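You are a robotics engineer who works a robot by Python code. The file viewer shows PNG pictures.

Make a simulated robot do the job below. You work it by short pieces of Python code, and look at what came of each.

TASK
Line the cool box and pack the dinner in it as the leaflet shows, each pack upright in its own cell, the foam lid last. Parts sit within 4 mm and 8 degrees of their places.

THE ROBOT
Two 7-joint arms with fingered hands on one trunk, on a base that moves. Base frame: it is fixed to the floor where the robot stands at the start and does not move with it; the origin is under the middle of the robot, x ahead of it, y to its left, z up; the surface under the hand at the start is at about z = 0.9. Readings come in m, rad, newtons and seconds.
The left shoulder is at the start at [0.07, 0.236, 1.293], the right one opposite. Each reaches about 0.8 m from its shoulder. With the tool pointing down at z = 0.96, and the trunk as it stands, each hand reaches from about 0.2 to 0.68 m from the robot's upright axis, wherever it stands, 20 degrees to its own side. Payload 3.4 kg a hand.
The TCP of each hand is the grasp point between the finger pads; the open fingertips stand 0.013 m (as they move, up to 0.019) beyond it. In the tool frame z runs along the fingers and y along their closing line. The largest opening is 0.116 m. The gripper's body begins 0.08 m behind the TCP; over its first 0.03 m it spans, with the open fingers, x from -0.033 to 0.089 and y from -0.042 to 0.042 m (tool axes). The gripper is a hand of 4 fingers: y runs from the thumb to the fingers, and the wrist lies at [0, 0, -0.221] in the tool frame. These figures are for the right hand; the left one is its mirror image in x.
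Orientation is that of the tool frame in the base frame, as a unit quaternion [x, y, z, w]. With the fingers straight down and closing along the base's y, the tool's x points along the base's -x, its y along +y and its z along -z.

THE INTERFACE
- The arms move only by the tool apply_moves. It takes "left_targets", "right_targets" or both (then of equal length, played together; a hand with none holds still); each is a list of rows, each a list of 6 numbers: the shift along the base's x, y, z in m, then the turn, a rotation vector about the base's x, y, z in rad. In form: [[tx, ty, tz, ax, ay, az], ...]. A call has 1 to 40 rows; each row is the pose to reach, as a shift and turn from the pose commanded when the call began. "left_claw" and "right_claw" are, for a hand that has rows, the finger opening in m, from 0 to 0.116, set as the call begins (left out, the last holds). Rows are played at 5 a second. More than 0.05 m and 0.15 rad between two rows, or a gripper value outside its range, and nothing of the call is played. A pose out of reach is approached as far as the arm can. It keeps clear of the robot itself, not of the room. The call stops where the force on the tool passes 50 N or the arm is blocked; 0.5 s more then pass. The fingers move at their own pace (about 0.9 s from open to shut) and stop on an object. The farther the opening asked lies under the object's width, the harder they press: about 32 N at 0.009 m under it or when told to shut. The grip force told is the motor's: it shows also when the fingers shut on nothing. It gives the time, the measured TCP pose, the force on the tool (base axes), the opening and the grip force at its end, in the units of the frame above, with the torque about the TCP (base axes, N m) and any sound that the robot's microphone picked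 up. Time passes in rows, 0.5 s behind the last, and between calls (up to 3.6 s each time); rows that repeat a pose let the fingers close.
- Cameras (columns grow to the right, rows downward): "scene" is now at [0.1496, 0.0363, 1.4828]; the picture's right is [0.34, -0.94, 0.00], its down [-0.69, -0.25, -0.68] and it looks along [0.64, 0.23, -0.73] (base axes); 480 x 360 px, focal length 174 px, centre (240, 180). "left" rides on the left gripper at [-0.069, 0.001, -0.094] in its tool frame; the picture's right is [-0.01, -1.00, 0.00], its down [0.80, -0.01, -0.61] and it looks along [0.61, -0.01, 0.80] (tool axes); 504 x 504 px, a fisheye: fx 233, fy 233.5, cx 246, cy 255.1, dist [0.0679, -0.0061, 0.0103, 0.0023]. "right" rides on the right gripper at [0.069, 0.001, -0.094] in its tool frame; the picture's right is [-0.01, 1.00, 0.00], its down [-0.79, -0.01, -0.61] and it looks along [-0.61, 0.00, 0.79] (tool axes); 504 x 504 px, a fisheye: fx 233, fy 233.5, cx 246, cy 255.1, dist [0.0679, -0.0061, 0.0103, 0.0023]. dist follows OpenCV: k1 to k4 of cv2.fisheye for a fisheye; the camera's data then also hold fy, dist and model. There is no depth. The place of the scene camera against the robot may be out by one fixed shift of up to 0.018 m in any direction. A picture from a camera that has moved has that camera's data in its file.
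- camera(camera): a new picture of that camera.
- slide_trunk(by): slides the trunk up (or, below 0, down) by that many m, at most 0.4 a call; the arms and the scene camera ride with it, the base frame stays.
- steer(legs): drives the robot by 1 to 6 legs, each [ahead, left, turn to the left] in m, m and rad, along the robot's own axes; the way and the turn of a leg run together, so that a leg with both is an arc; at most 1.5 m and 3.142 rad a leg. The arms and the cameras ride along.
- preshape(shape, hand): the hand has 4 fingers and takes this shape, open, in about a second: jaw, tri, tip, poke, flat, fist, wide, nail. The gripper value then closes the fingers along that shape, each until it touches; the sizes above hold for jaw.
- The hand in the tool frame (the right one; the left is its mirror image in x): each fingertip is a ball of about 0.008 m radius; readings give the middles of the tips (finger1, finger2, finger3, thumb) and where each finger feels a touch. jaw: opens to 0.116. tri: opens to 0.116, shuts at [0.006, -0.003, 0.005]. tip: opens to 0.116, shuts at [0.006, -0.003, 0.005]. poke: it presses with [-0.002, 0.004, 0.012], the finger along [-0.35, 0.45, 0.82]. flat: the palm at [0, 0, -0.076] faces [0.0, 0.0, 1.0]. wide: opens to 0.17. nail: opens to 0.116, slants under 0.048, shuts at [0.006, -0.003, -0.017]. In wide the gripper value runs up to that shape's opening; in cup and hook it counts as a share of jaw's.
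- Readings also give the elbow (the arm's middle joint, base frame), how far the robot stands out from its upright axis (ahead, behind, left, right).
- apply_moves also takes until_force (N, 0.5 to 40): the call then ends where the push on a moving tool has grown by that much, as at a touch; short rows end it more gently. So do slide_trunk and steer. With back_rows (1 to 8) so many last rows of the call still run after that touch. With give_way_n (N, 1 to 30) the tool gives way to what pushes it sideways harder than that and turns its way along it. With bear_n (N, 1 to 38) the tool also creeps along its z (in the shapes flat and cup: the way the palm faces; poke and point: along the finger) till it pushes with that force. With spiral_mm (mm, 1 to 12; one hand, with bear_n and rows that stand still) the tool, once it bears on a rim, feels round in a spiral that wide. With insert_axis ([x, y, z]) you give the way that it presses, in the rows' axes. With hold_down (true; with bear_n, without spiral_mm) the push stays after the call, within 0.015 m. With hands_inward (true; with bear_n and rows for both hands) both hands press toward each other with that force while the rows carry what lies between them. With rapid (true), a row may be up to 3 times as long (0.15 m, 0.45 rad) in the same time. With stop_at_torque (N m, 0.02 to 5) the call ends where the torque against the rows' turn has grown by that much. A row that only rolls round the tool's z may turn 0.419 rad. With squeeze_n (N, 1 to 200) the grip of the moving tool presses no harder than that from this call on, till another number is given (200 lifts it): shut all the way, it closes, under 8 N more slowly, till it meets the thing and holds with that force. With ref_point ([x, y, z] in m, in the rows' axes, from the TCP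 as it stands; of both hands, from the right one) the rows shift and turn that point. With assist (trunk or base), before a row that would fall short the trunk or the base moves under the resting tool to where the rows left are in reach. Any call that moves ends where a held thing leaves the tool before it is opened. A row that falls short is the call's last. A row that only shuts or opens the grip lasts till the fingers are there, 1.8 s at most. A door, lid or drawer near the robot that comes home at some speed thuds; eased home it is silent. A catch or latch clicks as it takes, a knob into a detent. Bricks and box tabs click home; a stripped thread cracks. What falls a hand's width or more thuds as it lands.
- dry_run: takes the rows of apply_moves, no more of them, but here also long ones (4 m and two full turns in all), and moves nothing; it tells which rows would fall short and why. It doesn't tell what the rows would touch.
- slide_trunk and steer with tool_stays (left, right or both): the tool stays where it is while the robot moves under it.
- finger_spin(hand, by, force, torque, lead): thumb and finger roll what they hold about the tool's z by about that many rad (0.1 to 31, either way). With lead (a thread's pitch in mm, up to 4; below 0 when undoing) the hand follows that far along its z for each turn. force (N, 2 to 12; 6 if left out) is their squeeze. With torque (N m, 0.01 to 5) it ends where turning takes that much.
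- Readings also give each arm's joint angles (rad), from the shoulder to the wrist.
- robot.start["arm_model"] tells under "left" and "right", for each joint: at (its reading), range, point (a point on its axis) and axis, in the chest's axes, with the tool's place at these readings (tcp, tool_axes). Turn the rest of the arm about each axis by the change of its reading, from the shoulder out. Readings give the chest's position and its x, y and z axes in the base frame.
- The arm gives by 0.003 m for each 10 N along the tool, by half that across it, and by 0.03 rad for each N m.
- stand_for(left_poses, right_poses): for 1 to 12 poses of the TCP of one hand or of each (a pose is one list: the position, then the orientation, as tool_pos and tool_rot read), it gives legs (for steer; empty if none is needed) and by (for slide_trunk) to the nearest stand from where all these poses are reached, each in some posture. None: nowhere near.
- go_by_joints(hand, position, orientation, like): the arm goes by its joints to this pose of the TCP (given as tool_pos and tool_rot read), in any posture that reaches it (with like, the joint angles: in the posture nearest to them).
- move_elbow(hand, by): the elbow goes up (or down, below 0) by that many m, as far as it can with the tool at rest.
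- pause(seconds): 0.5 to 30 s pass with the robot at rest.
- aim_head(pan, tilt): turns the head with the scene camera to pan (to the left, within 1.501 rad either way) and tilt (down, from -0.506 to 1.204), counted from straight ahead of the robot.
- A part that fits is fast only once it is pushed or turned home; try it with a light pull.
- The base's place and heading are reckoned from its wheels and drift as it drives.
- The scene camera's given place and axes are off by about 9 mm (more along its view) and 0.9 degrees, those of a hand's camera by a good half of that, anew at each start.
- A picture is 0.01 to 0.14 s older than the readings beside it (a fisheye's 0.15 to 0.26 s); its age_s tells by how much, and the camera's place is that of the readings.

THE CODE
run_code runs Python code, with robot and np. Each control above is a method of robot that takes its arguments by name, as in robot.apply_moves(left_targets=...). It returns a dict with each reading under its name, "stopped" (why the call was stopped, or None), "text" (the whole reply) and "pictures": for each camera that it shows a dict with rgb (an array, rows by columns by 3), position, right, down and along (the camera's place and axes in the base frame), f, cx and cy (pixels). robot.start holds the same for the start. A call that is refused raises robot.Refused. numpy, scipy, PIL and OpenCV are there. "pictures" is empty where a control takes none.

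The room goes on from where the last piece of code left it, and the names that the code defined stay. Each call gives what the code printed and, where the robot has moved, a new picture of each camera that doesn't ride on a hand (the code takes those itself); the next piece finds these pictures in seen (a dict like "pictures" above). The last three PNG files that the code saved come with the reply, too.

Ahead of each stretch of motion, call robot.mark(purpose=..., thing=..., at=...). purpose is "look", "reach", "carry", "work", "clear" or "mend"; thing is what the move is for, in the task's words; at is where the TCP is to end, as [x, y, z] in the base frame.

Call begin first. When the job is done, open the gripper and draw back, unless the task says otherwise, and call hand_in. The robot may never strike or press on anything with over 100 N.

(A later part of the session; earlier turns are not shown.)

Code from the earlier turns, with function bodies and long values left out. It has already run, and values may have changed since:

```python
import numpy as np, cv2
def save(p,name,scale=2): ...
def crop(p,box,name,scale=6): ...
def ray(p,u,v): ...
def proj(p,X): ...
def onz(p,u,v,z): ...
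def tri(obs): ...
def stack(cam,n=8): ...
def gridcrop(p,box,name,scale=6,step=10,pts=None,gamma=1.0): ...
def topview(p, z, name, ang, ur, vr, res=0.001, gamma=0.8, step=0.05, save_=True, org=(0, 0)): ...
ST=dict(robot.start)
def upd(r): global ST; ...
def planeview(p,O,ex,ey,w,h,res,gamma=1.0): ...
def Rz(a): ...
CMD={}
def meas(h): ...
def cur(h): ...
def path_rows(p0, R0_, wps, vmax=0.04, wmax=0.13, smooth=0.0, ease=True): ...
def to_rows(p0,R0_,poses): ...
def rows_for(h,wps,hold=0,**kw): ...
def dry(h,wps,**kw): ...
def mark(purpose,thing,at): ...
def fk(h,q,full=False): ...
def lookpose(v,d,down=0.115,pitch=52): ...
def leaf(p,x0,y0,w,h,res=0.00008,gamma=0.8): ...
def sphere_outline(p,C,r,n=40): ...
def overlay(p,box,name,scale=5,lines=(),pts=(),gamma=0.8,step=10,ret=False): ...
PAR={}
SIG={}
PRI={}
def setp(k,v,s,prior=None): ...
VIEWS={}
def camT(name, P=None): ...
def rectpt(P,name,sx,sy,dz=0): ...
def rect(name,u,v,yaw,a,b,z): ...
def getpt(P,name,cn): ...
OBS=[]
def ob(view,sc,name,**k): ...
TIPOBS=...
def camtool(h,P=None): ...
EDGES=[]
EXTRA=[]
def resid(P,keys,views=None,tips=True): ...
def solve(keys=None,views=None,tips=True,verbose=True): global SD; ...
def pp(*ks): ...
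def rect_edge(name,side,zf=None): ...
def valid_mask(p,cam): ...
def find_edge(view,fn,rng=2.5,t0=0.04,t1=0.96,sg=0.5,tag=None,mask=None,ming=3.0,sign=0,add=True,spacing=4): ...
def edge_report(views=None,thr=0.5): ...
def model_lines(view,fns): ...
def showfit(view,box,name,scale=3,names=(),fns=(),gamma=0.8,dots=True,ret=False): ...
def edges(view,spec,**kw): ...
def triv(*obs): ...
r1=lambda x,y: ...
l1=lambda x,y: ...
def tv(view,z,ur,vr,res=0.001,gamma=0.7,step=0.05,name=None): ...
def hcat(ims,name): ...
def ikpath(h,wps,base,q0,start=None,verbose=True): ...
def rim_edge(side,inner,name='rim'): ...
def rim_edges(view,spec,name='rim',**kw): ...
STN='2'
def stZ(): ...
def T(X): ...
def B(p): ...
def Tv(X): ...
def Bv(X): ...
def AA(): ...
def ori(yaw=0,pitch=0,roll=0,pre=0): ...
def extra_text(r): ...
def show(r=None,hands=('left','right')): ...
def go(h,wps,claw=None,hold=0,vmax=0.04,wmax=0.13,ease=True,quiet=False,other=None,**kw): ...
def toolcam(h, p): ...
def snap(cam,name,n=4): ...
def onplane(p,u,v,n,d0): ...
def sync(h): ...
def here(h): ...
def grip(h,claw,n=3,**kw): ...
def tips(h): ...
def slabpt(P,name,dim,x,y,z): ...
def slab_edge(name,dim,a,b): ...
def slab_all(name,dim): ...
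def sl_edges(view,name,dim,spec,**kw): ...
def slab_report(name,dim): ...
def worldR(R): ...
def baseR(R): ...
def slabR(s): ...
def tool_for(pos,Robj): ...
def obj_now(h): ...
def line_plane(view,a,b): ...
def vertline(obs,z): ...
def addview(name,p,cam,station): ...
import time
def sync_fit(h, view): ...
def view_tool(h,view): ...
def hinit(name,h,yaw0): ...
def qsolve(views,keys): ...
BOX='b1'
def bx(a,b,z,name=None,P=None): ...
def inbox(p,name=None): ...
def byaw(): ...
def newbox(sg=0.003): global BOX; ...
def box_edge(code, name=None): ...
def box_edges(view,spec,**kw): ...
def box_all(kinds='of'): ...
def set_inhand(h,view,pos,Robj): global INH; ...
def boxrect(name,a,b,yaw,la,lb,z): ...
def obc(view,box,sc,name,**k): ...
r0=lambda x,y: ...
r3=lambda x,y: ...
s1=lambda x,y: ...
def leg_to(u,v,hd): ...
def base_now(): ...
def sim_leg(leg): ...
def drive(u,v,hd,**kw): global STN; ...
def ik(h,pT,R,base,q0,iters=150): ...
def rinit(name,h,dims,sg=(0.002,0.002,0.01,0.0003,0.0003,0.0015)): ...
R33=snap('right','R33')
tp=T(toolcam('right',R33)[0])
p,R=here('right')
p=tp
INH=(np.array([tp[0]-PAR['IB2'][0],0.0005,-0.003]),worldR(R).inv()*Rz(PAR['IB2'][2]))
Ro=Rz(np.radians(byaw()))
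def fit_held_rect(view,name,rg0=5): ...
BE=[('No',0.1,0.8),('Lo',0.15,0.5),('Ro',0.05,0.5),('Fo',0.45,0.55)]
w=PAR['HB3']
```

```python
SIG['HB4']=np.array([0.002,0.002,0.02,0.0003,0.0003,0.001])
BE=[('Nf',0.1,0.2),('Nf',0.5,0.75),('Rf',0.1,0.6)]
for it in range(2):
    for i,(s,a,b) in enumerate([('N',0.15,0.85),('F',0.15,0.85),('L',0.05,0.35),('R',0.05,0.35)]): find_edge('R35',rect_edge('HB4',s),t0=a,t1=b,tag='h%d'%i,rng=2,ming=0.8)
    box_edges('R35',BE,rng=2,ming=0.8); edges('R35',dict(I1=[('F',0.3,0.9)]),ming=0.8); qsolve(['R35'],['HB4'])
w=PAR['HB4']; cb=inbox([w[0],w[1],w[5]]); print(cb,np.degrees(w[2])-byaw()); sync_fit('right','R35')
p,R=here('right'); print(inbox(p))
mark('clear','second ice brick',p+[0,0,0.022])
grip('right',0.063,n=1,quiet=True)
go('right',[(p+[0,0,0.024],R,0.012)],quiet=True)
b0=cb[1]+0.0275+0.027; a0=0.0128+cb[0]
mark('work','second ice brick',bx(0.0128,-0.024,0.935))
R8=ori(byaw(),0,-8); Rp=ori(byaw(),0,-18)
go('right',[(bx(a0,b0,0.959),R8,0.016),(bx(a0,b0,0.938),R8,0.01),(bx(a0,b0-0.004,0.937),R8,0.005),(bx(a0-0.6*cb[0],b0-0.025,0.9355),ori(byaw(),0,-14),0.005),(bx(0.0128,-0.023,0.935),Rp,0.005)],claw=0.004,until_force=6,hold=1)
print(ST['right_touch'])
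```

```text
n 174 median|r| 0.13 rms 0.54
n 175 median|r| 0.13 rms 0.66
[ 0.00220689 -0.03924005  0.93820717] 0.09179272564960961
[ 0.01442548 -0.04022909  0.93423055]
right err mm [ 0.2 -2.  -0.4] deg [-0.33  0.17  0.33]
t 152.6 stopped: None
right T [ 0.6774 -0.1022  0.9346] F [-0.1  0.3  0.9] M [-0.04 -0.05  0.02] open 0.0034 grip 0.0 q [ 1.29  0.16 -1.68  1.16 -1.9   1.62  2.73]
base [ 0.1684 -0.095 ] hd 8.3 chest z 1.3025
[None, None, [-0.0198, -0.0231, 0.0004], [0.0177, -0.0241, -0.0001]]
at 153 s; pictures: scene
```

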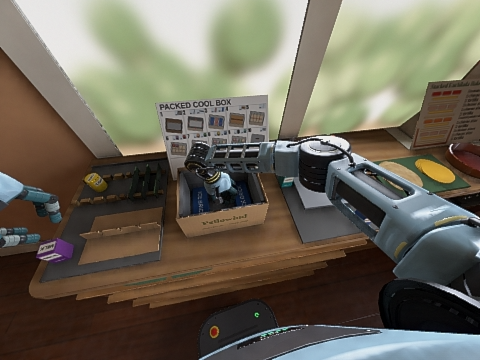

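```python
R36=snap('right','R36')
boxrect('I2',0,-0.074,0,0.1483,0.0548,0.9378); SIG['I2']=np.array([0.004,0.004,0.03,0.0003,0.0003,0.0006])
showfit('R36',(0,0,504,380),'a.png',3,['I1','I2'],box_all('f'),gamma=0.6)
```

```text
R36 tool by cam [ 0.6778 -0.102   0.9342] vs cmd mm [ 0.6 -1.9 -0.8] deg [-0.28  0.22  0.39]
at 153 s; pictures: a.png
```

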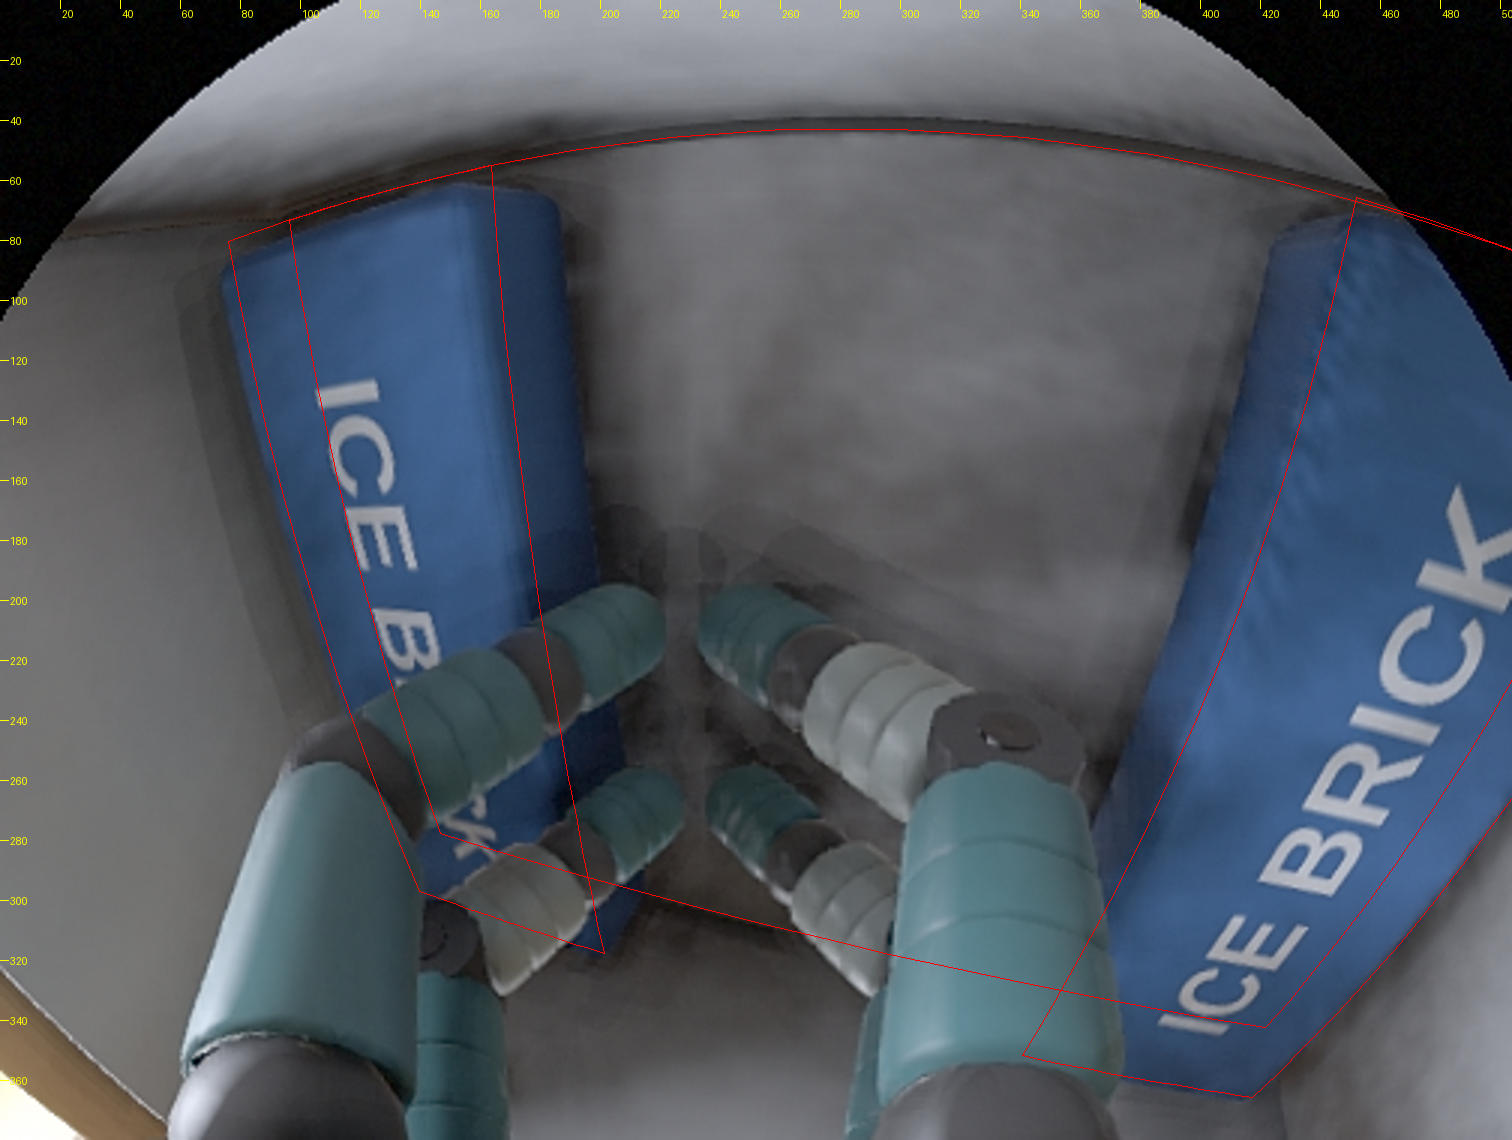

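```python
PAR['I2'][:2]+=[0.001,-0.0025]
for it in range(3):
    edges('R36',dict(I2=[('R',0.1,0.5),('N',0.2,0.8)],I1=[('L',0.65,0.95),('F',0.1,0.4)]),rng=2.5,ming=0.8)
    find_edge('R36',rect_edge('I2','L',lambda P:P['floor'][5]+0.002),t0=0.1,t1=0.4,tag='bot',rng=3,ming=0.8)
    find_edge('R36',rect_edge('I1','R',lambda P:P['floor'][5]+0.002),t0=0.1,t1=0.6,tag='bot1',rng=3,ming=0.8)
    box_edges('R36',[('Nf',0.35,0.75),('Ff',0.42,0.55)],rng=2.2,ming=0.8)
    qsolve(['R36','R30'],['I2','I1'])
edge_report(['R36'],0.3); pp('v_R36')
for n in ['I1','I2']: w=PAR[n]; print(n,inbox([w[0],w[1],w[5]]).round(4),np.degrees(w[2])-byaw())
w=PAR['MT']
RW=[('MTup',(0.896,-0.424,1.02),ori(89)),('MT',(0.896,-0.424,0.927),ori(89)),('up',(0.85,-0.40,1.08),ori(89)),('Bup',(0.677,-0.077,1.08),ori(2)),('B',(0.677,-0.077,0.935),ori(2)),('Bup',(0.677,-0.077,1.08),ori(2)),('Bup182',(0.65,-0.077,1.08),ori(182)),('B182',(0.65,-0.077,0.935),ori(182))]
for base in [(0.15,-0.24,50,1.30),(0.155,-0.24,55,1.28)]:
    print(base); q0=ikpath('right',[('a',(0.65,-0.2,1.08),ori(60))],base,[1.5,0.6,-1.5,1.5,-1.6,1.6,2.0],verbose=False)[0]; ikpath('right',RW,base,q0)
```

```text
n 247 median|r| 0.18 rms 0.66
n 253 median|r| 0.19 rms 0.66
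n 253 median|r| 0.18 rms 0.64
R36 I1F 6 -0.53 0.98
R36 boxFf1 8 -0.04 1.01
v_R36 [ 0.3 -0.5 -0.4  0.2  0.2  0.1] +- [0.4 0.3 0.2 1.4 1.3 1.4]
I1 [-0.0002  0.0765  0.9374] -0.670664524576901
I2 [ 0.0014 -0.0754  0.9377] 2.1795681626081667
(0.15, -0.24, 50, 1.3)
  MTup     err 0.0001 worst 0.0002 reach 0.531 [ 1.39  1.56 -1.61  1.03 -1.46  1.39  0.35] elbow [ 0.6  -0.49  1.29]
  MT       err 0.0000 worst 0.0000 reach 0.549 [ 1.2   1.42 -1.75  0.85 -1.24  1.13  0.26] elbow [ 0.62 -0.46  1.27]
  up       err 0.0001 worst 0.0001 reach 0.479 [ 1.51  1.73 -1.51  1.4  -1.56  1.57  0.56] elbow [ 0.58 -0.53  1.3 ]
  Bup      err 0.0586 worst 0.0586 reach 0.444 [ 1.85  1.07 -1.95  1.6  -1.34  1.45  2.77] elbow [ 0.65 -0.37  1.33]
  B        err 0.0484 worst 0.0574 reach 0.466 [ 1.67  0.92 -2.2   1.48 -1.32  1.05  2.77] elbow [ 0.65 -0.33  1.3 ]
  Bup      err 0.0537 worst 0.0537 reach 0.443 [ 2.04  1.01 -2.2   1.6  -1.23  1.36  2.77] elbow [ 0.64 -0.36  1.36]
  Bup182   err 0.5215 worst 0.5215 reach 0.524 [ 0.6   1.52 -1.82  1.08  0.76  0.94  2.77] elbow [ 0.6  -0.5   1.26]
  B182     err 0.4835 worst 0.5057 reach 0.524 [ 0.76  1.52 -2.07  1.08  0.77  0.85  2.77] elbow [ 0.6  -0.5   1.26]
(0.155, -0.24, 55, 1.28)
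  MTup     err 0.0000 worst 0.0002 reach 0.520 [ 1.46  1.74 -1.62  1.12 -1.48  1.43  0.35] elbow [ 0.6  -0.49  1.28]
  MT       err 0.0000 worst 0.0002 reach 0.535 [ 1.35  1.62 -1.89  0.99 -1.25  1.14  0.28] elbow [ 0.62 -0.47  1.27]
  up       err 0.0001 worst 0.0001 reach 0.469 [ 1.53  1.9  -1.48  1.46 -1.57  1.63  0.54] elbow [ 0.57 -0.52  1.28]
  Bup      err 0.0620 worst 0.0620 reach 0.421 [ 1.98  1.25 -2.01  1.72 -1.35  1.51  2.79] elbow [ 0.66 -0.38  1.31]
  B        err 0.0538 worst 0.0607 reach 0.440 [ 1.79  1.12 -2.26  1.62 -1.35  1.09  2.79] elbow [ 0.66 -0.34  1.29]
  Bup      err 0.0585 worst 0.0585 reach 0.423 [ 2.18  1.19 -2.26  1.71 -1.27  1.44  2.79] elbow [ 0.65 -0.37  1.34]
  Bup182   err 0.6763 worst 0.6763 reach 0.515 [ 1.81  1.58 -2.41  1.15 -0.61  0.86  2.79] elbow [ 0.62 -0.46  1.26]
  B182     err 0.6525 worst 0.6662 reach 0.515 [ 1.64  1.58 -2.41  1.15 -0.61  0.86  2.79] elbow [ 0.62 -0.46  1.26]
at 153 s; pictures: none, as the robot has not moved
```

```python
p,R=here('right')
go('right',[(p+[0,-0.001,0],Rz(np.radians(-2.0))*R)],hold=1,until_force=6)
R37=snap('right','R37')
setp('I2',PAR['I2']+[0,-0.001,-0.03,0,0,0],[0.004,0.004,0.03,0.0003,0.0003,0.0006]); EDGES[:]=[e for e in EDGES if not(e['view']=='R36')]
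for it in range(3):
    edges('R37',dict(I2=[('R',0.1,0.5),('N',0.2,0.8)],I1=[('L',0.65,0.95)]),rng=2.5,ming=0.8)
    find_edge('R37',rect_edge('I2','L',lambda P:P['floor'][5]+0.002),t0=0.1,t1=0.4,tag='bot',rng=3,ming=0.8)
    find_edge('R37',rect_edge('I1','R',lambda P:P['floor'][5]+0.002),t0=0.1,t1=0.6,tag='bot1',rng=3,ming=0.8)
    box_edges('R37',[('Nf',0.35,0.75)],rng=2.2,ming=0.8)
    qsolve(['R37','R30'],['I2','I1'])
for n in ['I1','I2']: w=PAR[n]; print(n,inbox([w[0],w[1],w[5]]).round(4),np.degrees(w[2])-byaw())
print('floor carton',[onz(camT('L0'),x/2,y/2,z).round(2).tolist() for x,y,z in [(945,372,0),(853,410,0),(896,520,0.2),(997,398,0.2)]])
```

```text
right err mm [ 0.3 -1.9 -0.6] deg [-0.4   0.12  0.45]
t 153.3 stopped: None
right T [ 0.6775 -0.1031  0.9344] F [ 0.4  0.  -0.4] M [-0.01  0.    0.05] open 0.0038 grip 0.0 q [ 1.29  0.16 -1.67  1.14 -1.89  1.62  2.74]
base [ 0.1684 -0.095 ] hd 8.3 chest z 1.3025
R37 tool by cam [ 0.6799 -0.1027  0.9347] vs cmd mm [ 2.7 -1.5 -0.3] deg [-0.41  0.2   0.43]
n 227 median|r| 0.21 rms 0.77
n 223 median|r| 0.2 rms 0.73
n 227 median|r| 0.2 rms 0.56
I1 [-0.0003  0.0767  0.9372] -0.7641965928219911
I2 [ 0.0031 -0.0764  0.9376] 1.1646537028924562
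floor carton [[-0.26, -1.25, 0.0], [-0.29, -0.83, 0.0], [-0.68, -0.93, 0.2], [-0.28, -1.31, 0.2]]
at 153 s; pictures: scene
```

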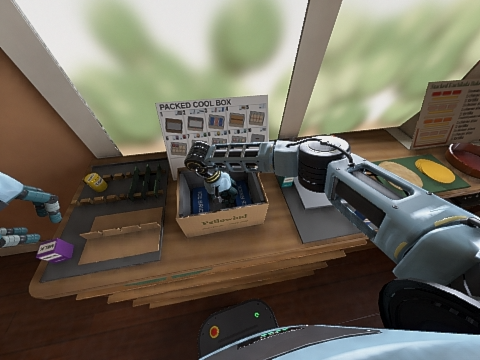

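```python
mark('clear','second ice brick',bx(0.02,-0.01,1.07))
go('right',[(bx(0.014,-0.017,0.943),Rp,0.012),(bx(0.016,-0.005,1.0),ori(byaw(),0,-8)),(bx(0.02,-0.01,1.07),ori(byaw()+2))],claw=0.063,quiet=True) if False else None
go('right',[(bx(0.014,-0.017,0.945),Rp,0.012),(bx(0.015,-0.010,0.97),ori(byaw(),0,-14),0.025)],quiet=True)
go('right',[(bx(0.016,-0.005,1.01),ori(byaw(),0,-6)),(bx(0.02,-0.01,1.07),ori(byaw()+2))],claw=0.063)
```

```text
right err mm [-0.8 -2.6  0.6] deg [-0.05 -0.34  0.16]
t 156.0 stopped: None
right T [ 0.6831 -0.0895  1.0706] F [0.3 0.3 0.6] M [ 0.01  0.01 -0.01] open 0.0621 grip 0.0 q [ 1.44  0.41 -1.43  1.48 -1.71  1.65  2.69]
base [ 0.1684 -0.095 ] hd 8.3 chest z 1.3025
at 156 s; pictures: scene
```

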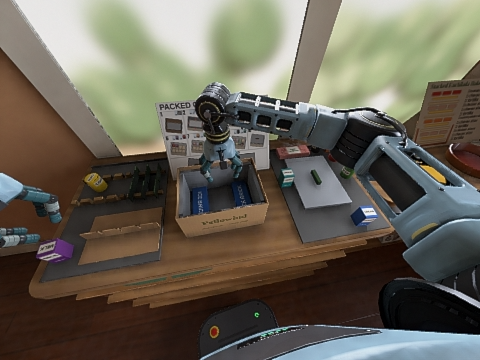

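```python
R38=snap('right','R38')
EDGES[:]=[e for e in EDGES if not(e['view']=='R37')]
for it in range(3):
    edges('R38',dict(I2=[('R',0.1,0.8),('N',0.15,0.85),('F',0.15,0.6)],I1=[('L',0.1,0.8),('N',0.15,0.85),('F',0.15,0.85)]),rng=2.5,ming=0.8)
    find_edge('R38',rect_edge('I2','L',lambda P:P['floor'][5]+0.002),t0=0.1,t1=0.7,tag='bot',rng=2.5,ming=0.8)
    find_edge('R38',rect_edge('I1','R',lambda P:P['floor'][5]+0.002),t0=0.1,t1=0.7,tag='bot1',rng=2.5,ming=0.8)
    box_edges('R38',[('No',0.15,0.85),('Lo',0.1,0.5),('Ro',0.1,0.5),('Fo',0.4,0.6)],rng=3)
    qsolve(['R38'],['I2','I1'])
edge_report(['R38'],0.4); pp('v_R38')
for n in ['I1','I2']: w=PAR[n]; print(n,inbox([w[0],w[1],w[5]]).round(4),np.degrees(w[2])-byaw())
showfit('R38',(0,0,504,340),'a.png',3,['I1','I2'],box_all('o'),gamma=0.7)
```

```text
R38 tool by cam [ 0.6838 -0.0894  1.0703] vs cmd mm [-0.1 -2.5  0.3] deg [-0.19 -0.15  0.33]
n 193 median|r| 0.31 rms 0.71
n 197 median|r| 0.38 rms 0.8
n 206 median|r| 0.35 rms 0.84
R38 I2F 5 0.47 1.1
R38 I1F 4 -0.87 1.61
R38 boxLo1 29 0.62 0.34
R38 boxRo2 30 -0.41 0.14
R38 boxFo3 13 1.09 0.56
v_R38 [ 0.2 -2.   1.1 -1.9 -1.6  0.8] +- [0.4 0.2 0.1 1.2 1.1 1.3]
I1 [-0.0002  0.076   0.9369] -0.6153554739868772
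I2 [ 0.0012 -0.0757  0.9366] 1.369704770435575
at 156 s; pictures: a.png
```

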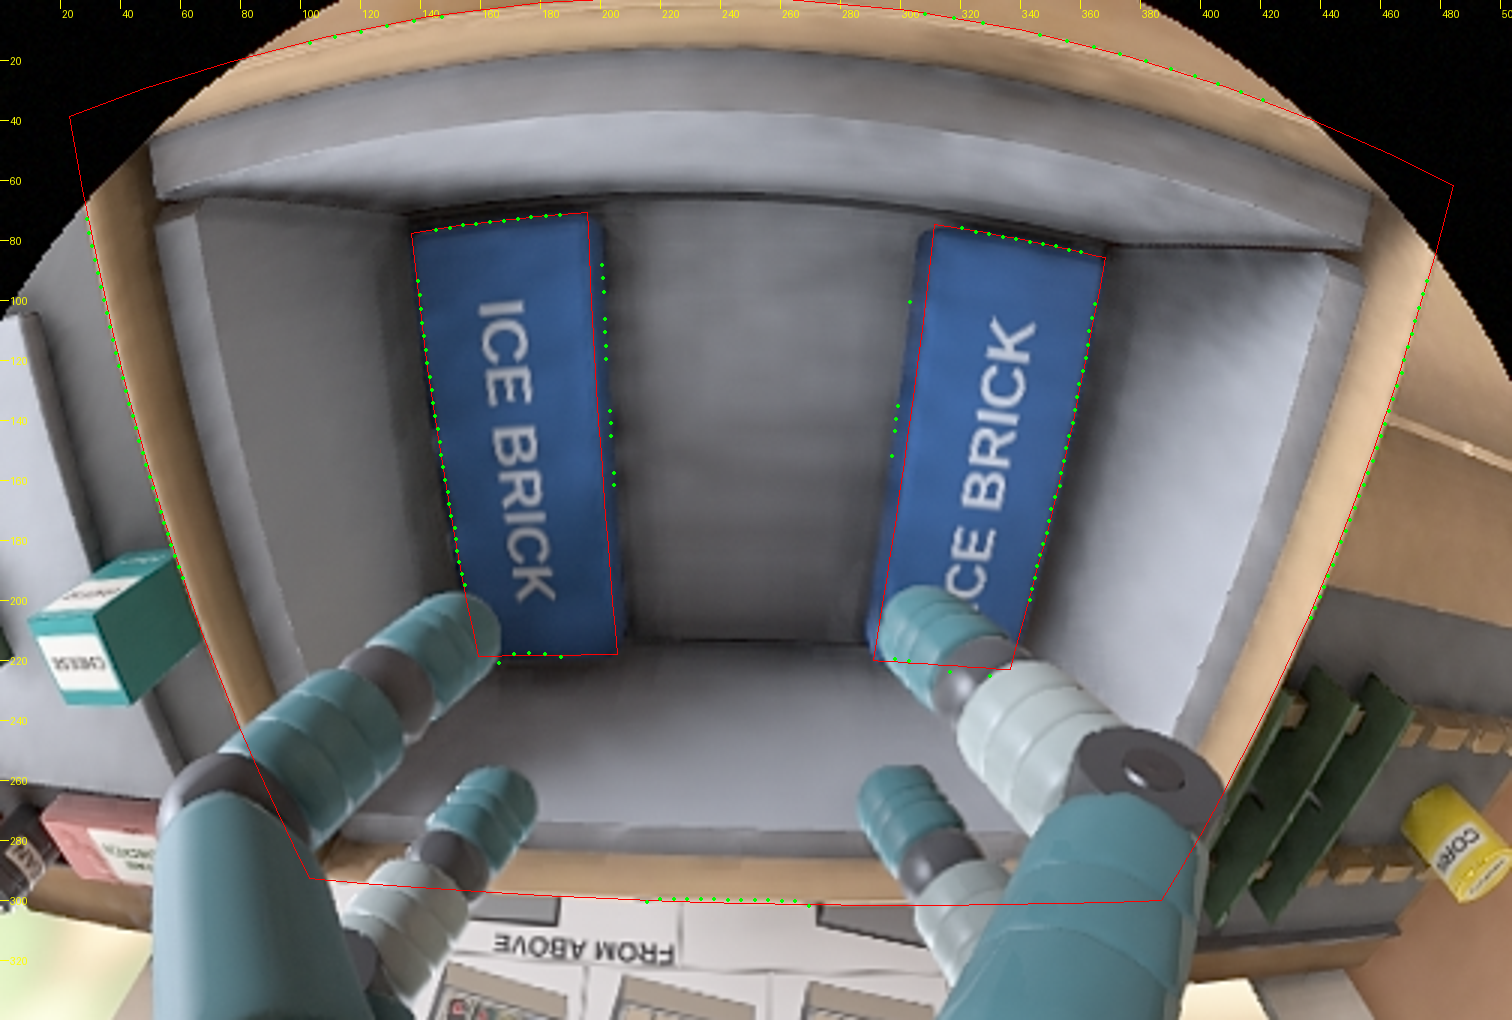

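```python
def carry_with_base(p,yaw,b_new,b_old):
    d=np.array(p[:2])-b_new[:2]; th=np.radians(b_old[2]-b_new[2]); c,s=np.cos(th),np.sin(th)
    return np.array([b_old[0]+c*d[0]-s*d[1],b_old[1]+s*d[0]+c*d[1],p[2]]),yaw+np.degrees(th)
bn=np.array([0.15,-0.24,50.]); pp0,y0=carry_with_base((0.875,-0.45,1.06),89,bn,np.array(base_now()))
print(pp0,y0)
mark('reach','meat pack',(0.896,-0.424,0.927))
go('right',[((0.675,-0.30,1.075),ori(20)),(pp0,ori(y0))])
drive(*bn)
upd(robot.aim_head(pan=-0.7,tilt=0.9))
```

```text
[ 0.56995439 -0.73416195  1.06      ] 47.29566764929728
right err mm [ 3.7 -2.  -0.9] deg [-0.12 -0.5   0.2 ]
t 160.9 stopped: None
right T [ 0.5737 -0.7361  1.0591] F [-1.   0.3 -0.7] M [-0.01  0.02 -0.02] open 0.0622 grip 0.0 q [ 1.21  1.72 -1.35  1.18 -1.46  1.45  0.34]
base [ 0.1684 -0.095 ] hd 8.3 chest z 1.3002
base front at most 0.425
[]
t 163.4 stopped: None
left T [0.1556 0.2804 1.1532] F [-0.4 -0.1 -0.4] M [-0.04 -0.01  0.  ] open 0.0261 grip 0.0 q [ 1.29  1.29 -1.02  2.02 -1.52  1.86  0.06]
right T [ 0.8864 -0.4317  1.0589] F [ 0.5  0.1 -1. ] M [ 0.02 -0.01  0.  ] open 0.0622 grip 0.0 q [ 1.21  1.73 -1.35  1.18 -1.46  1.45  0.35]
base [ 0.1539 -0.2404] hd 51.61 chest z 1.2998
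at 165 s; pictures: scene
```

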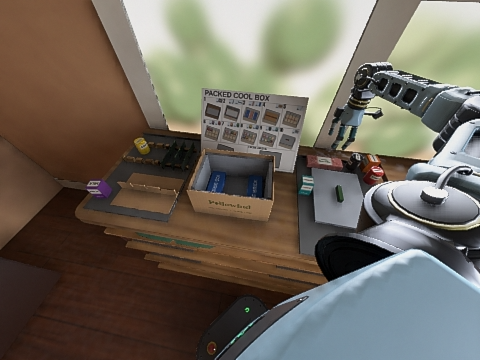

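```python
S39=snap('scene','S39');R39=snap('right','R39')
showfit('S39',(60,90,460,290),'a.png',3.5,['deck','lid','MT','matL'],box_all('o'))
showfit('R39',(0,0,504,380),'b.png',3,['MT','lid'],box_all('o'))
```

```text
R39 tool by cam [ 0.8885 -0.4321  1.0583]
at 165 s; pictures: a.png, b.png
```

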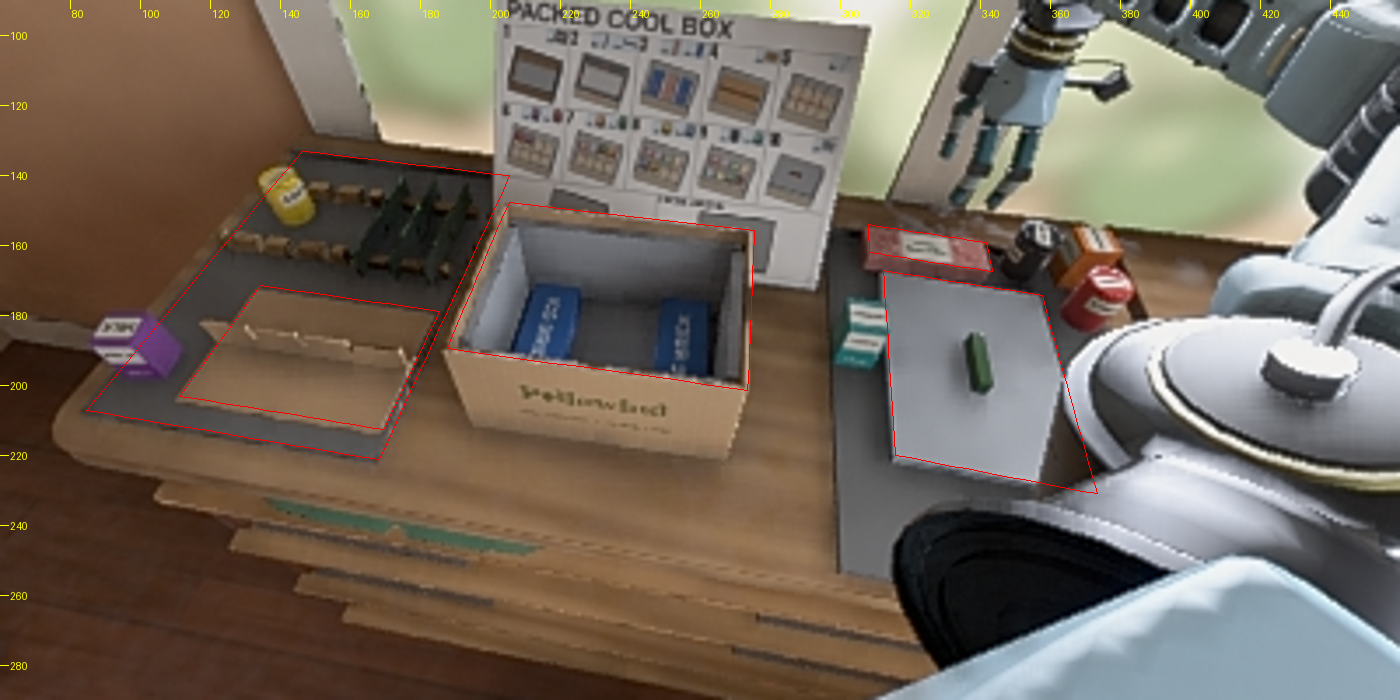

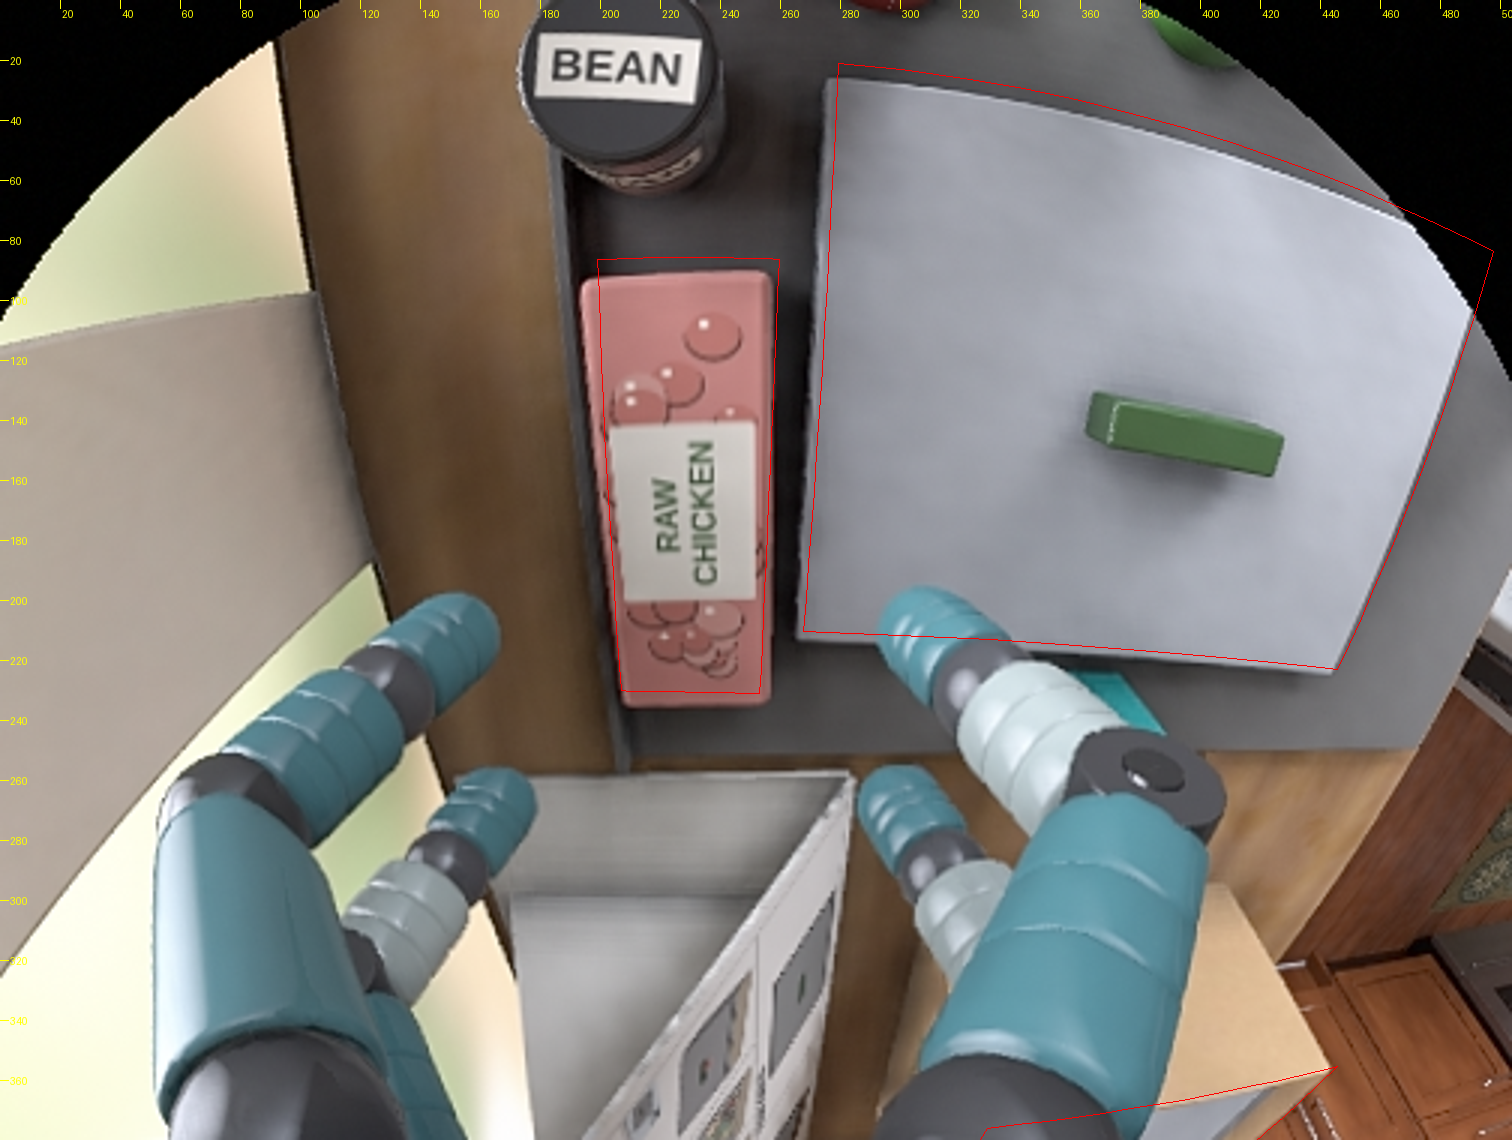

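```python
class Track(dict):
    def __getitem__(s,k): s.used.add(k); return dict.__getitem__(s,k)
def blocks(views,tips):
    bl=[]
    for n in views:
        os_=[o for o in OBS if o[0]==n]; es=[e for e in EDGES if e['view']==n]
        if not os_ and not es: continue
        def f(P,n=n,os_=os_,es=es):
            C=camT(n,P); out=[(proj(C,getpt(P,o[1],o[2]))-o[3])/o[4] for o in os_]
            out+=[((proj(C,e['fn'](P,e['t']))-e['px'])*e['n']).sum(1)/e['sg'] for e in es]
            return np.concatenate(out)
        bl.append(f)
    if tips:
        for h in TIPOBS:
            bl.append(lambda P,h=h:np.concatenate([proj(camtool(h,P),[x,np.sign(y)*P['tipz'][1],P['tipz'][0]])-px for (x,y),px in TIPOBS[h]]))
    bl+=[(lambda P,f=f:np.atleast_1d(f(P))) for f in EXTRA]
    return bl
def solve(keys=None,views=None,tips=True,verbose=True,iters=5):
    global SD
    keys=keys or list(PAR); ix={}; n=0
    for k in keys: ix[k]=np.arange(n,n+PAR[k].size); n+=PAR[k].size
    x=np.concatenate([PAR[k] for k in keys]); sg=np.concatenate([SIG[k] for k in keys]); pr=np.concatenate([PRI[k] for k in keys])
    bl=[]
    for f in blocks(views or list(VIEWS),tips):
        t=Track(PAR); t.used=set(); f(t); d=[k for k in keys if k in t.used]
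        if d: bl.append((f,d))
    P=dict(PAR); Js=[None]*len(bl)
    for it in range(iters):
        H=np.diag(1/sg**2); g=(x-pr)/sg**2; rs=[f(P) for f,d in bl]; big=it==0 and np.median(np.abs(np.concatenate(rs)))>1.5
        for i,(f,d) in enumerate(bl):
            r=rs[i]; cols=np.concatenate([ix[k] for k in d])
            if it in (0,2):
                J=[]
                for k in d:
                    v0=P[k]
                    for j in range(v0.size):
                        v=v0.copy(); v[j]+=1e-6; P[k]=v; J.append((f(P)-r)/1e-6)
                    P[k]=v0
                Js[i]=np.array(J).T
            w2=np.ones_like(r) if big else 1/(1+(r/1.5)**2); J=Js[i]
            H[np.ix_(cols,cols)]+=(J*w2[:,None]).T@J; g[cols]+=J.T@(w2*r)
        x=x-np.linalg.solve(H,g); P.update({k:x[ix[k]] for k in keys})
    PAR.update(P); sd=np.sqrt(np.diag(np.linalg.inv(H))); SD={k:sd[ix[k]] for k in keys}
    r=np.concatenate([f(PAR) for f,d in bl])
    if verbose: print('n',len(r),'median|r|',np.median(np.abs(r)).round(2),'rms',r.std().round(2))
def qsolve(views,keys,verbose=False): solve(keys=['v_'+v for v in views]+keys,views=views,tips=False,verbose=verbose)
ob('R39',3,'lid',FR=(828,78),FL=(799,639),NL=(1331,674)); ob('R39',3,'MT',NR=(580,279),NL=(773,270),FR=(621,707),FL=(770,706))
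qsolve(['R39'],['st_'+STN,'MT'],True)
setp('MT',PAR['MT'],[0.004,0.004,0.03,0.001,0.001,0.001],prior=list(PAR['MT'][:3])+[0.1483,0.055,0.929])
OBS[:]=[o for o in OBS if o[1] not in('MT','IB1','IB2')]
for it in range(2):
    edges('R39',dict(lid=['R',('L',0.05,0.45),'N'],MT='NFLR'),rng=2)
    edges('S39',dict(lid=[('L',0.05,0.5)],deck=['F','L']),rng=1.8); box_edges('S39',[('Nb',0.1,0.9),('VNL',0.1,0.9),('VNR',0.1,0.9)],rng=1.8)
    qsolve(['R39','S39'],['st_'+STN,'MT'],True)
t0=time.time(); solve(); print(time.time()-t0)
edge_report(['R39','S39'],0.4); pp('st_'+STN,'st_3','st_2','cam_left','cam_right','cam_scene','rim','floor','wt','deck','lid','MT',BOX,'v_R39')
for n in ['I1','I2']: w=PAR[n]; print(n,inbox([w[0],w[1],w[5]]).round(4),np.degrees(w[2])-byaw())
showfit('R39',(150,0,400,260),'b.png',4,['MT','lid'])
```

```text
n 18 median|r| 0.34 rms 0.87
n 223 median|r| 0.15 rms 0.37
n 223 median|r| 0.13 rms 0.37
n 5508 median|r| 0.16 rms 0.46
2.4288206100463867
st_4 [ 5.4  1.4 -2.5] +- [1.1 0.9 2.3]
st_3 [3.  3.6 3.9] +- [0.6 0.6 1.4]
st_2 [ 1.9  7.3 12.9] +- [0.5 0.5 1.2]
cam_left [ 2.8 -1.7 -4.7  2.9 -8.8  0.5] +- [0.3 0.4 0.4 1.2 0.9 0.9]
cam_right [ 8.3 -1.1 -0.8 -5.9  4.7 -4. ] +- [0.3 0.4 0.3 0.8 0.9 0.8]
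cam_scene [-15.5   1.1   7.5   7.1   9.8  -2.6] +- [1.2 1.9 0.8 2.7 1.6 1.2]
rim [ 662.1  -76.9   75.6  199.1  267.3 1032.8] +- [0.5 0.5 1.6 0.2 0.3 0.3]
floor [662.  -77.   75.2 158.8 229.4 913.9] +- [0.5 0.5 1.6 0.3 0.4 0.5]
wt [3.] +- [0.3]
deck [603.8 255.2  27.  160.  230.7 908.3] +- [0.6 0.6 1.8 0.3 0.7 0.7]
lid [ 725.9 -474.9  -15.9  257.7  188.2  916.6] +- [0.8 0.6 2.  0.5 0.4 0.6]
MT [ 895.9 -437.  1588.9  148.9   55.8  929.7] +- [0.9 0.8 4.1 0.5 0.3 0.6]
b3 [663.7 -77.9  42.6] +- [0.5 0.5 1.6]
v_R39 [ 0.3 -0.1 -0.2  0.2  1.1 -0.2] +- [0.7 0.6 0.6 1.4 1.3 1.4]
I1 [0.     0.0759 0.9377] -0.7035813518876661
I2 [ 0.0012 -0.0757  0.9369] 1.190484374262542
at 165 s; pictures: b.png
```

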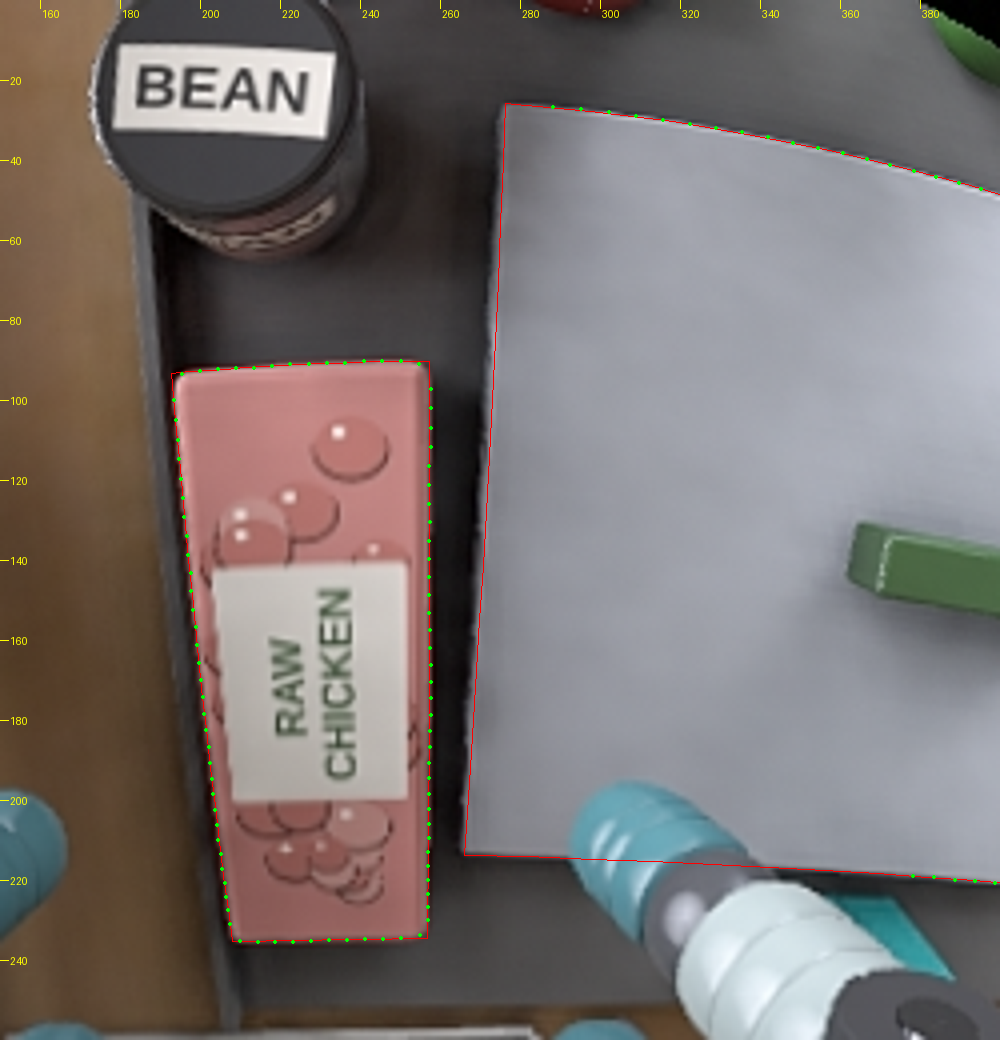

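```python
w=PAR['MT']; Rg=ori(np.degrees(w[2])); xt=worldR(Rg).apply([1,0,0]); g=np.array([w[0]+0.001,w[1],0.929])-0.0135*xt
print(sync_fit('right','R39'),g)
dry('right',[(g+[0,0,0.04],Rg),(g,Rg),(g+[0,0,0.1],Rg),((0.84,-0.39,1.08),ori(100)),(bx(-0.013,0,1.08),ori(180+byaw())),(bx(-0.013,0,0.934),ori(180+byaw()))])
mark('reach','meat pack',g)
go('right',[(g+[0,0,0.06],Rg),(g+[0,0,0.018],Rg,0.02)])
```

```text
[ 0.88791976 -0.43636111  1.05837315] [ 0.89665439 -0.42346771  0.929     ]
24 rows: every row is in reach
right fingertips at the last pose, as now bent (base frame): [[0.66, 0.139, 0.929], [0.625, 0.124, 0.929], [0.593, 0.195, 0.929], [0.627, 0.21, 0.93]]
right err mm [-1.7  0.9 -2. ] deg [ 0.41  0.01 -0.34]
t 166.3 stopped: None
right T [ 0.895  -0.4225  0.945 ] F [-0.6  0.7 -0.5] M [ 0.01 -0.03 -0.02] open 0.0625 grip 0.1 q [ 1.03  1.55 -1.52  1.01 -1.3   1.15  0.28]
base [ 0.1551 -0.239 ] hd 51.2 chest z 1.2998
at 166 s; pictures: scene
```

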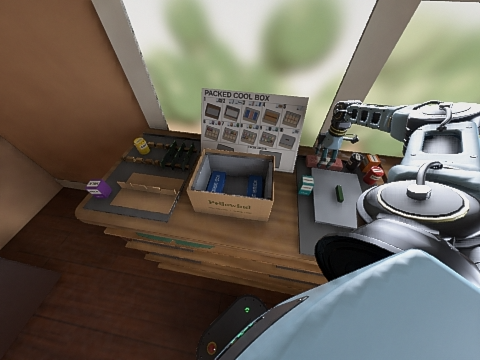

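```python
R40=snap('right','R40')
for it in range(3):
    edges('R40',dict(lid=[('R',0.6,0.95)],MT=['N','F',('L',0.05,0.4),('R',0.05,0.4)]),rng=4 if it==0 else 2)
    qsolve(['R39','R40'],['MT'],it==2)
edge_report(['R40'],0.4); pp('MT','v_R40'); print(view_tool('right','R40')[0],g)
showfit('R40',(50,0,450,380),'a.png',2.5,['MT','lid'])
```

```text
R40 tool by cam [ 0.8952 -0.4223  0.9454] vs cmd mm [-1.4  1.2 -1.6] deg [ 0.18 -0.09 -0.22]
n 277 median|r| 0.13 rms 0.3
MT [ 895.7 -437.  1588.7  148.9   55.3  929.4] +- [0.3 0.3 2.6 0.5 0.2 0.4]
v_R40 [-0.5  0.8 -1.  -0.1 -0.3 -0.1] +- [0.4 0.4 0.3 1.4 1.4 1.4]
[ 0.89571267 -0.42221323  0.94671867] [ 0.89665439 -0.42346771  0.929     ]
at 166 s; pictures: a.png
```

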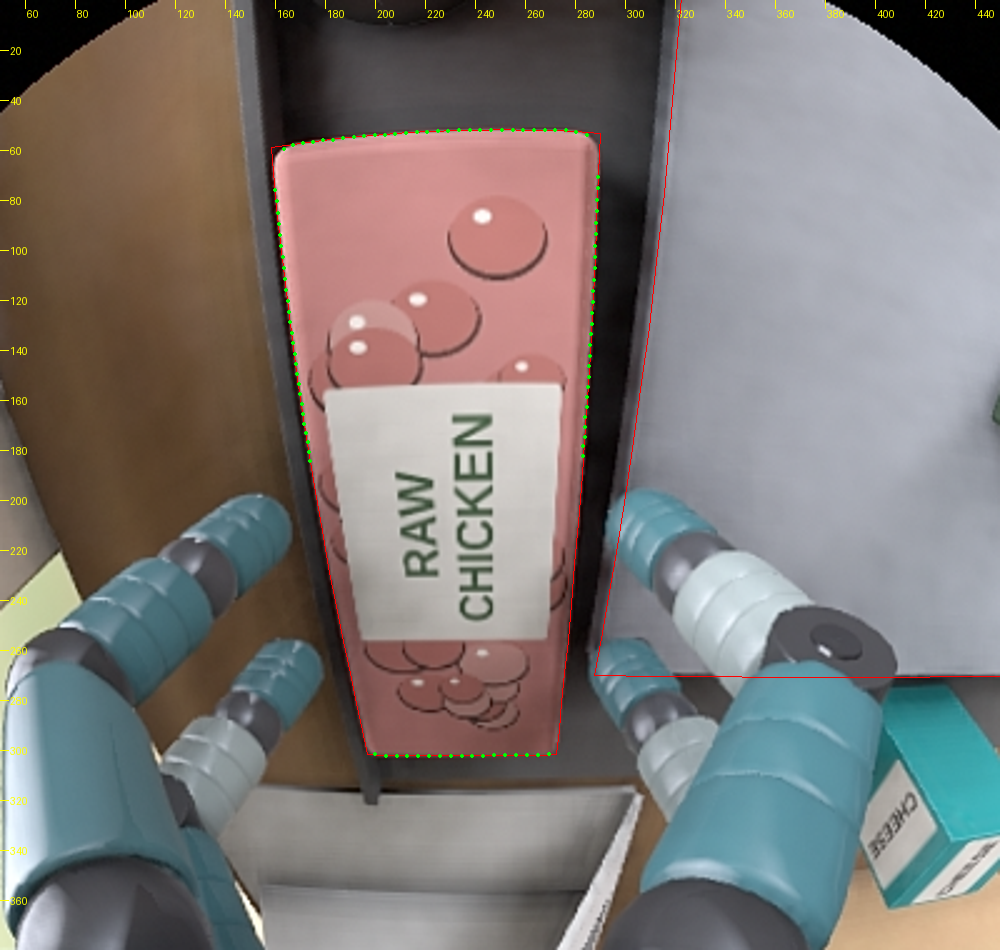

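```python
sync_fit('right','R40')
go('right',[(g+[0,0,0.0003],Rg,0.006)],until_force=3)
p,R=here('right')
go('right',[(p+[-0.0005,0,-0.0005],R),(p+[-0.0005,0,-0.002],R,0.001)],claw=0.0,squeeze_n=18,hold=1,ease=False); print(ST['right_touch'],ST['right_fingertips'])
R41=snap('right','R41')
showfit('R41',(50,0,450,380),'a.png',2.5,['MT','lid'])
```

```text
right err mm [-1.7 -1.5  3.6] deg [0.19 0.13 0.24]
["stopped in row 4 (right hand): the force on the tool changed by as much as was asked; the commanded pose now lies on the row's line, as far along as the tool got"]
t 167.8 stopped: stopped in row 4 (right hand): the force on the tool changed by as much as was asked; the commanded pose now lies on the row's line, as far along as the tool got
right T [ 0.8949 -0.425   0.9329] F [-0.3  0.7  0.3] M [-0.01  0.09  0.  ] open 0.0625 grip 0.2 q [ 1.01  1.52 -1.53  0.96 -1.27  1.13  0.25]
base [ 0.1551 -0.239 ] hd 51.2 chest z 1.2997
right err mm [1.8 1.  2.1] deg [ 0.01 -0.41 -0.16]
t 169.0 stopped: None
right T [ 0.8962 -0.424   0.933 ] F [ 1.8 -0.5  3.8] M [-0.02 -0.1   0.  ] open 0.0505 grip 17.9 q [ 1.    1.52 -1.53  0.96 -1.27  1.12  0.25]
base [ 0.1551 -0.239 ] hd 51.2 chest z 1.2998
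[[0.0188, 0.0281, 0.0042], [-0.0193, 0.028, 0.0048], [-0.0181, -0.0296, 0.0056], [0.0189, -0.029, 0.0052]] [[0.019, 0.0324, 0.0044], [-0.019, 0.0328, 0.0047], [-0.0194, -0.0329, 0.0053], [0.0191, -0.0327, 0.0032]]
R41 tool by cam [ 0.8962 -0.4241  0.9328] vs cmd mm [1.8 0.9 1.9] deg [-0.09 -0.34 -0.04]
at 169 s; pictures: scene, a.png
```

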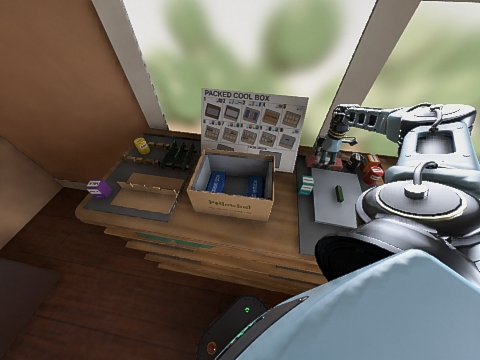

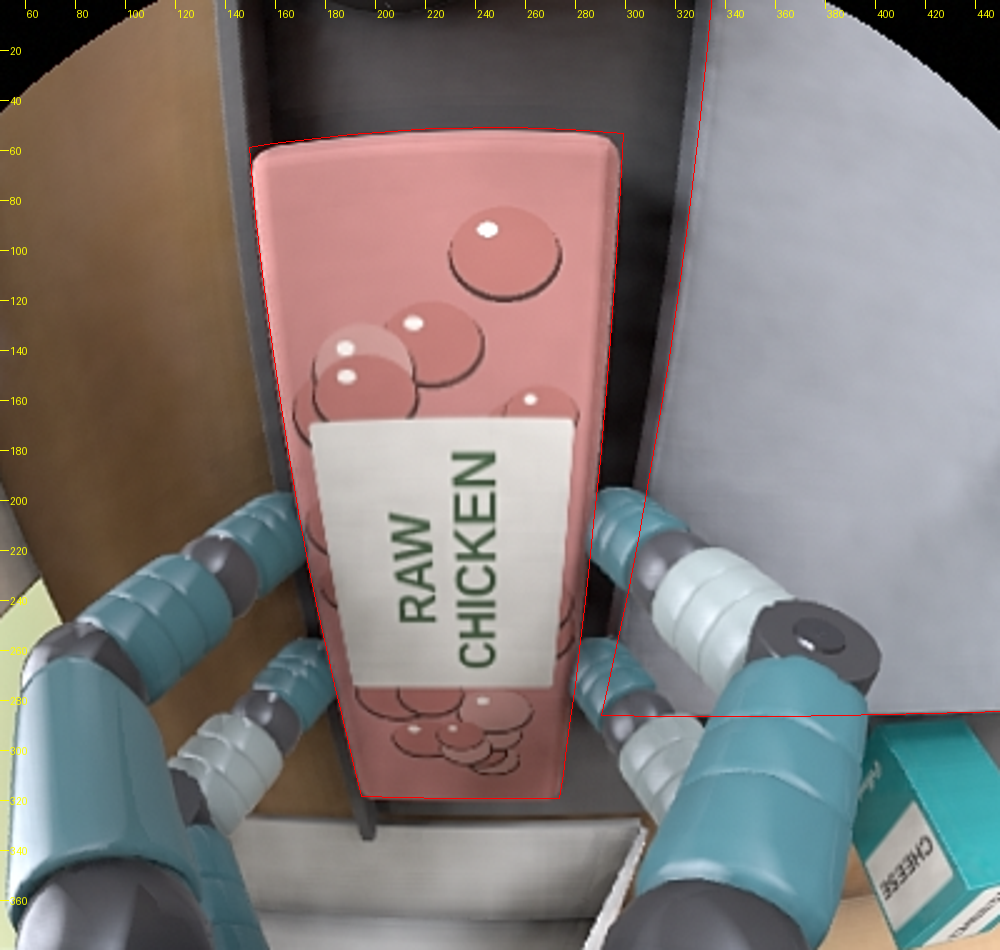

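```python
hcat([overlay(R41,(170,290,230,350),None,8,ret=True),overlay(R39,(180,225,240,285),None,8,ret=True),overlay(R41,(120,0,180,70),None,8,ret=True)],'a.png')
for it in range(2):
    edges('R41',dict(lid=[('R',0.6,0.95),('L',0.5,0.7)],MT=['N','F',('L',0.05,0.4),('R',0.05,0.4)]),rng=2); qsolve(['R39','R40','R41'],['MT'])
print(view_tool('right','R41')[0]); pp('MT')
```

```text
[ 0.89620672 -0.42439645  0.93295714]
MT [ 895.7 -436.7 1588.6  149.    55.2  929.6] +- [0.3 0.3 2.1 0.4 0.2 0.4]
at 169 s; pictures: a.png
```

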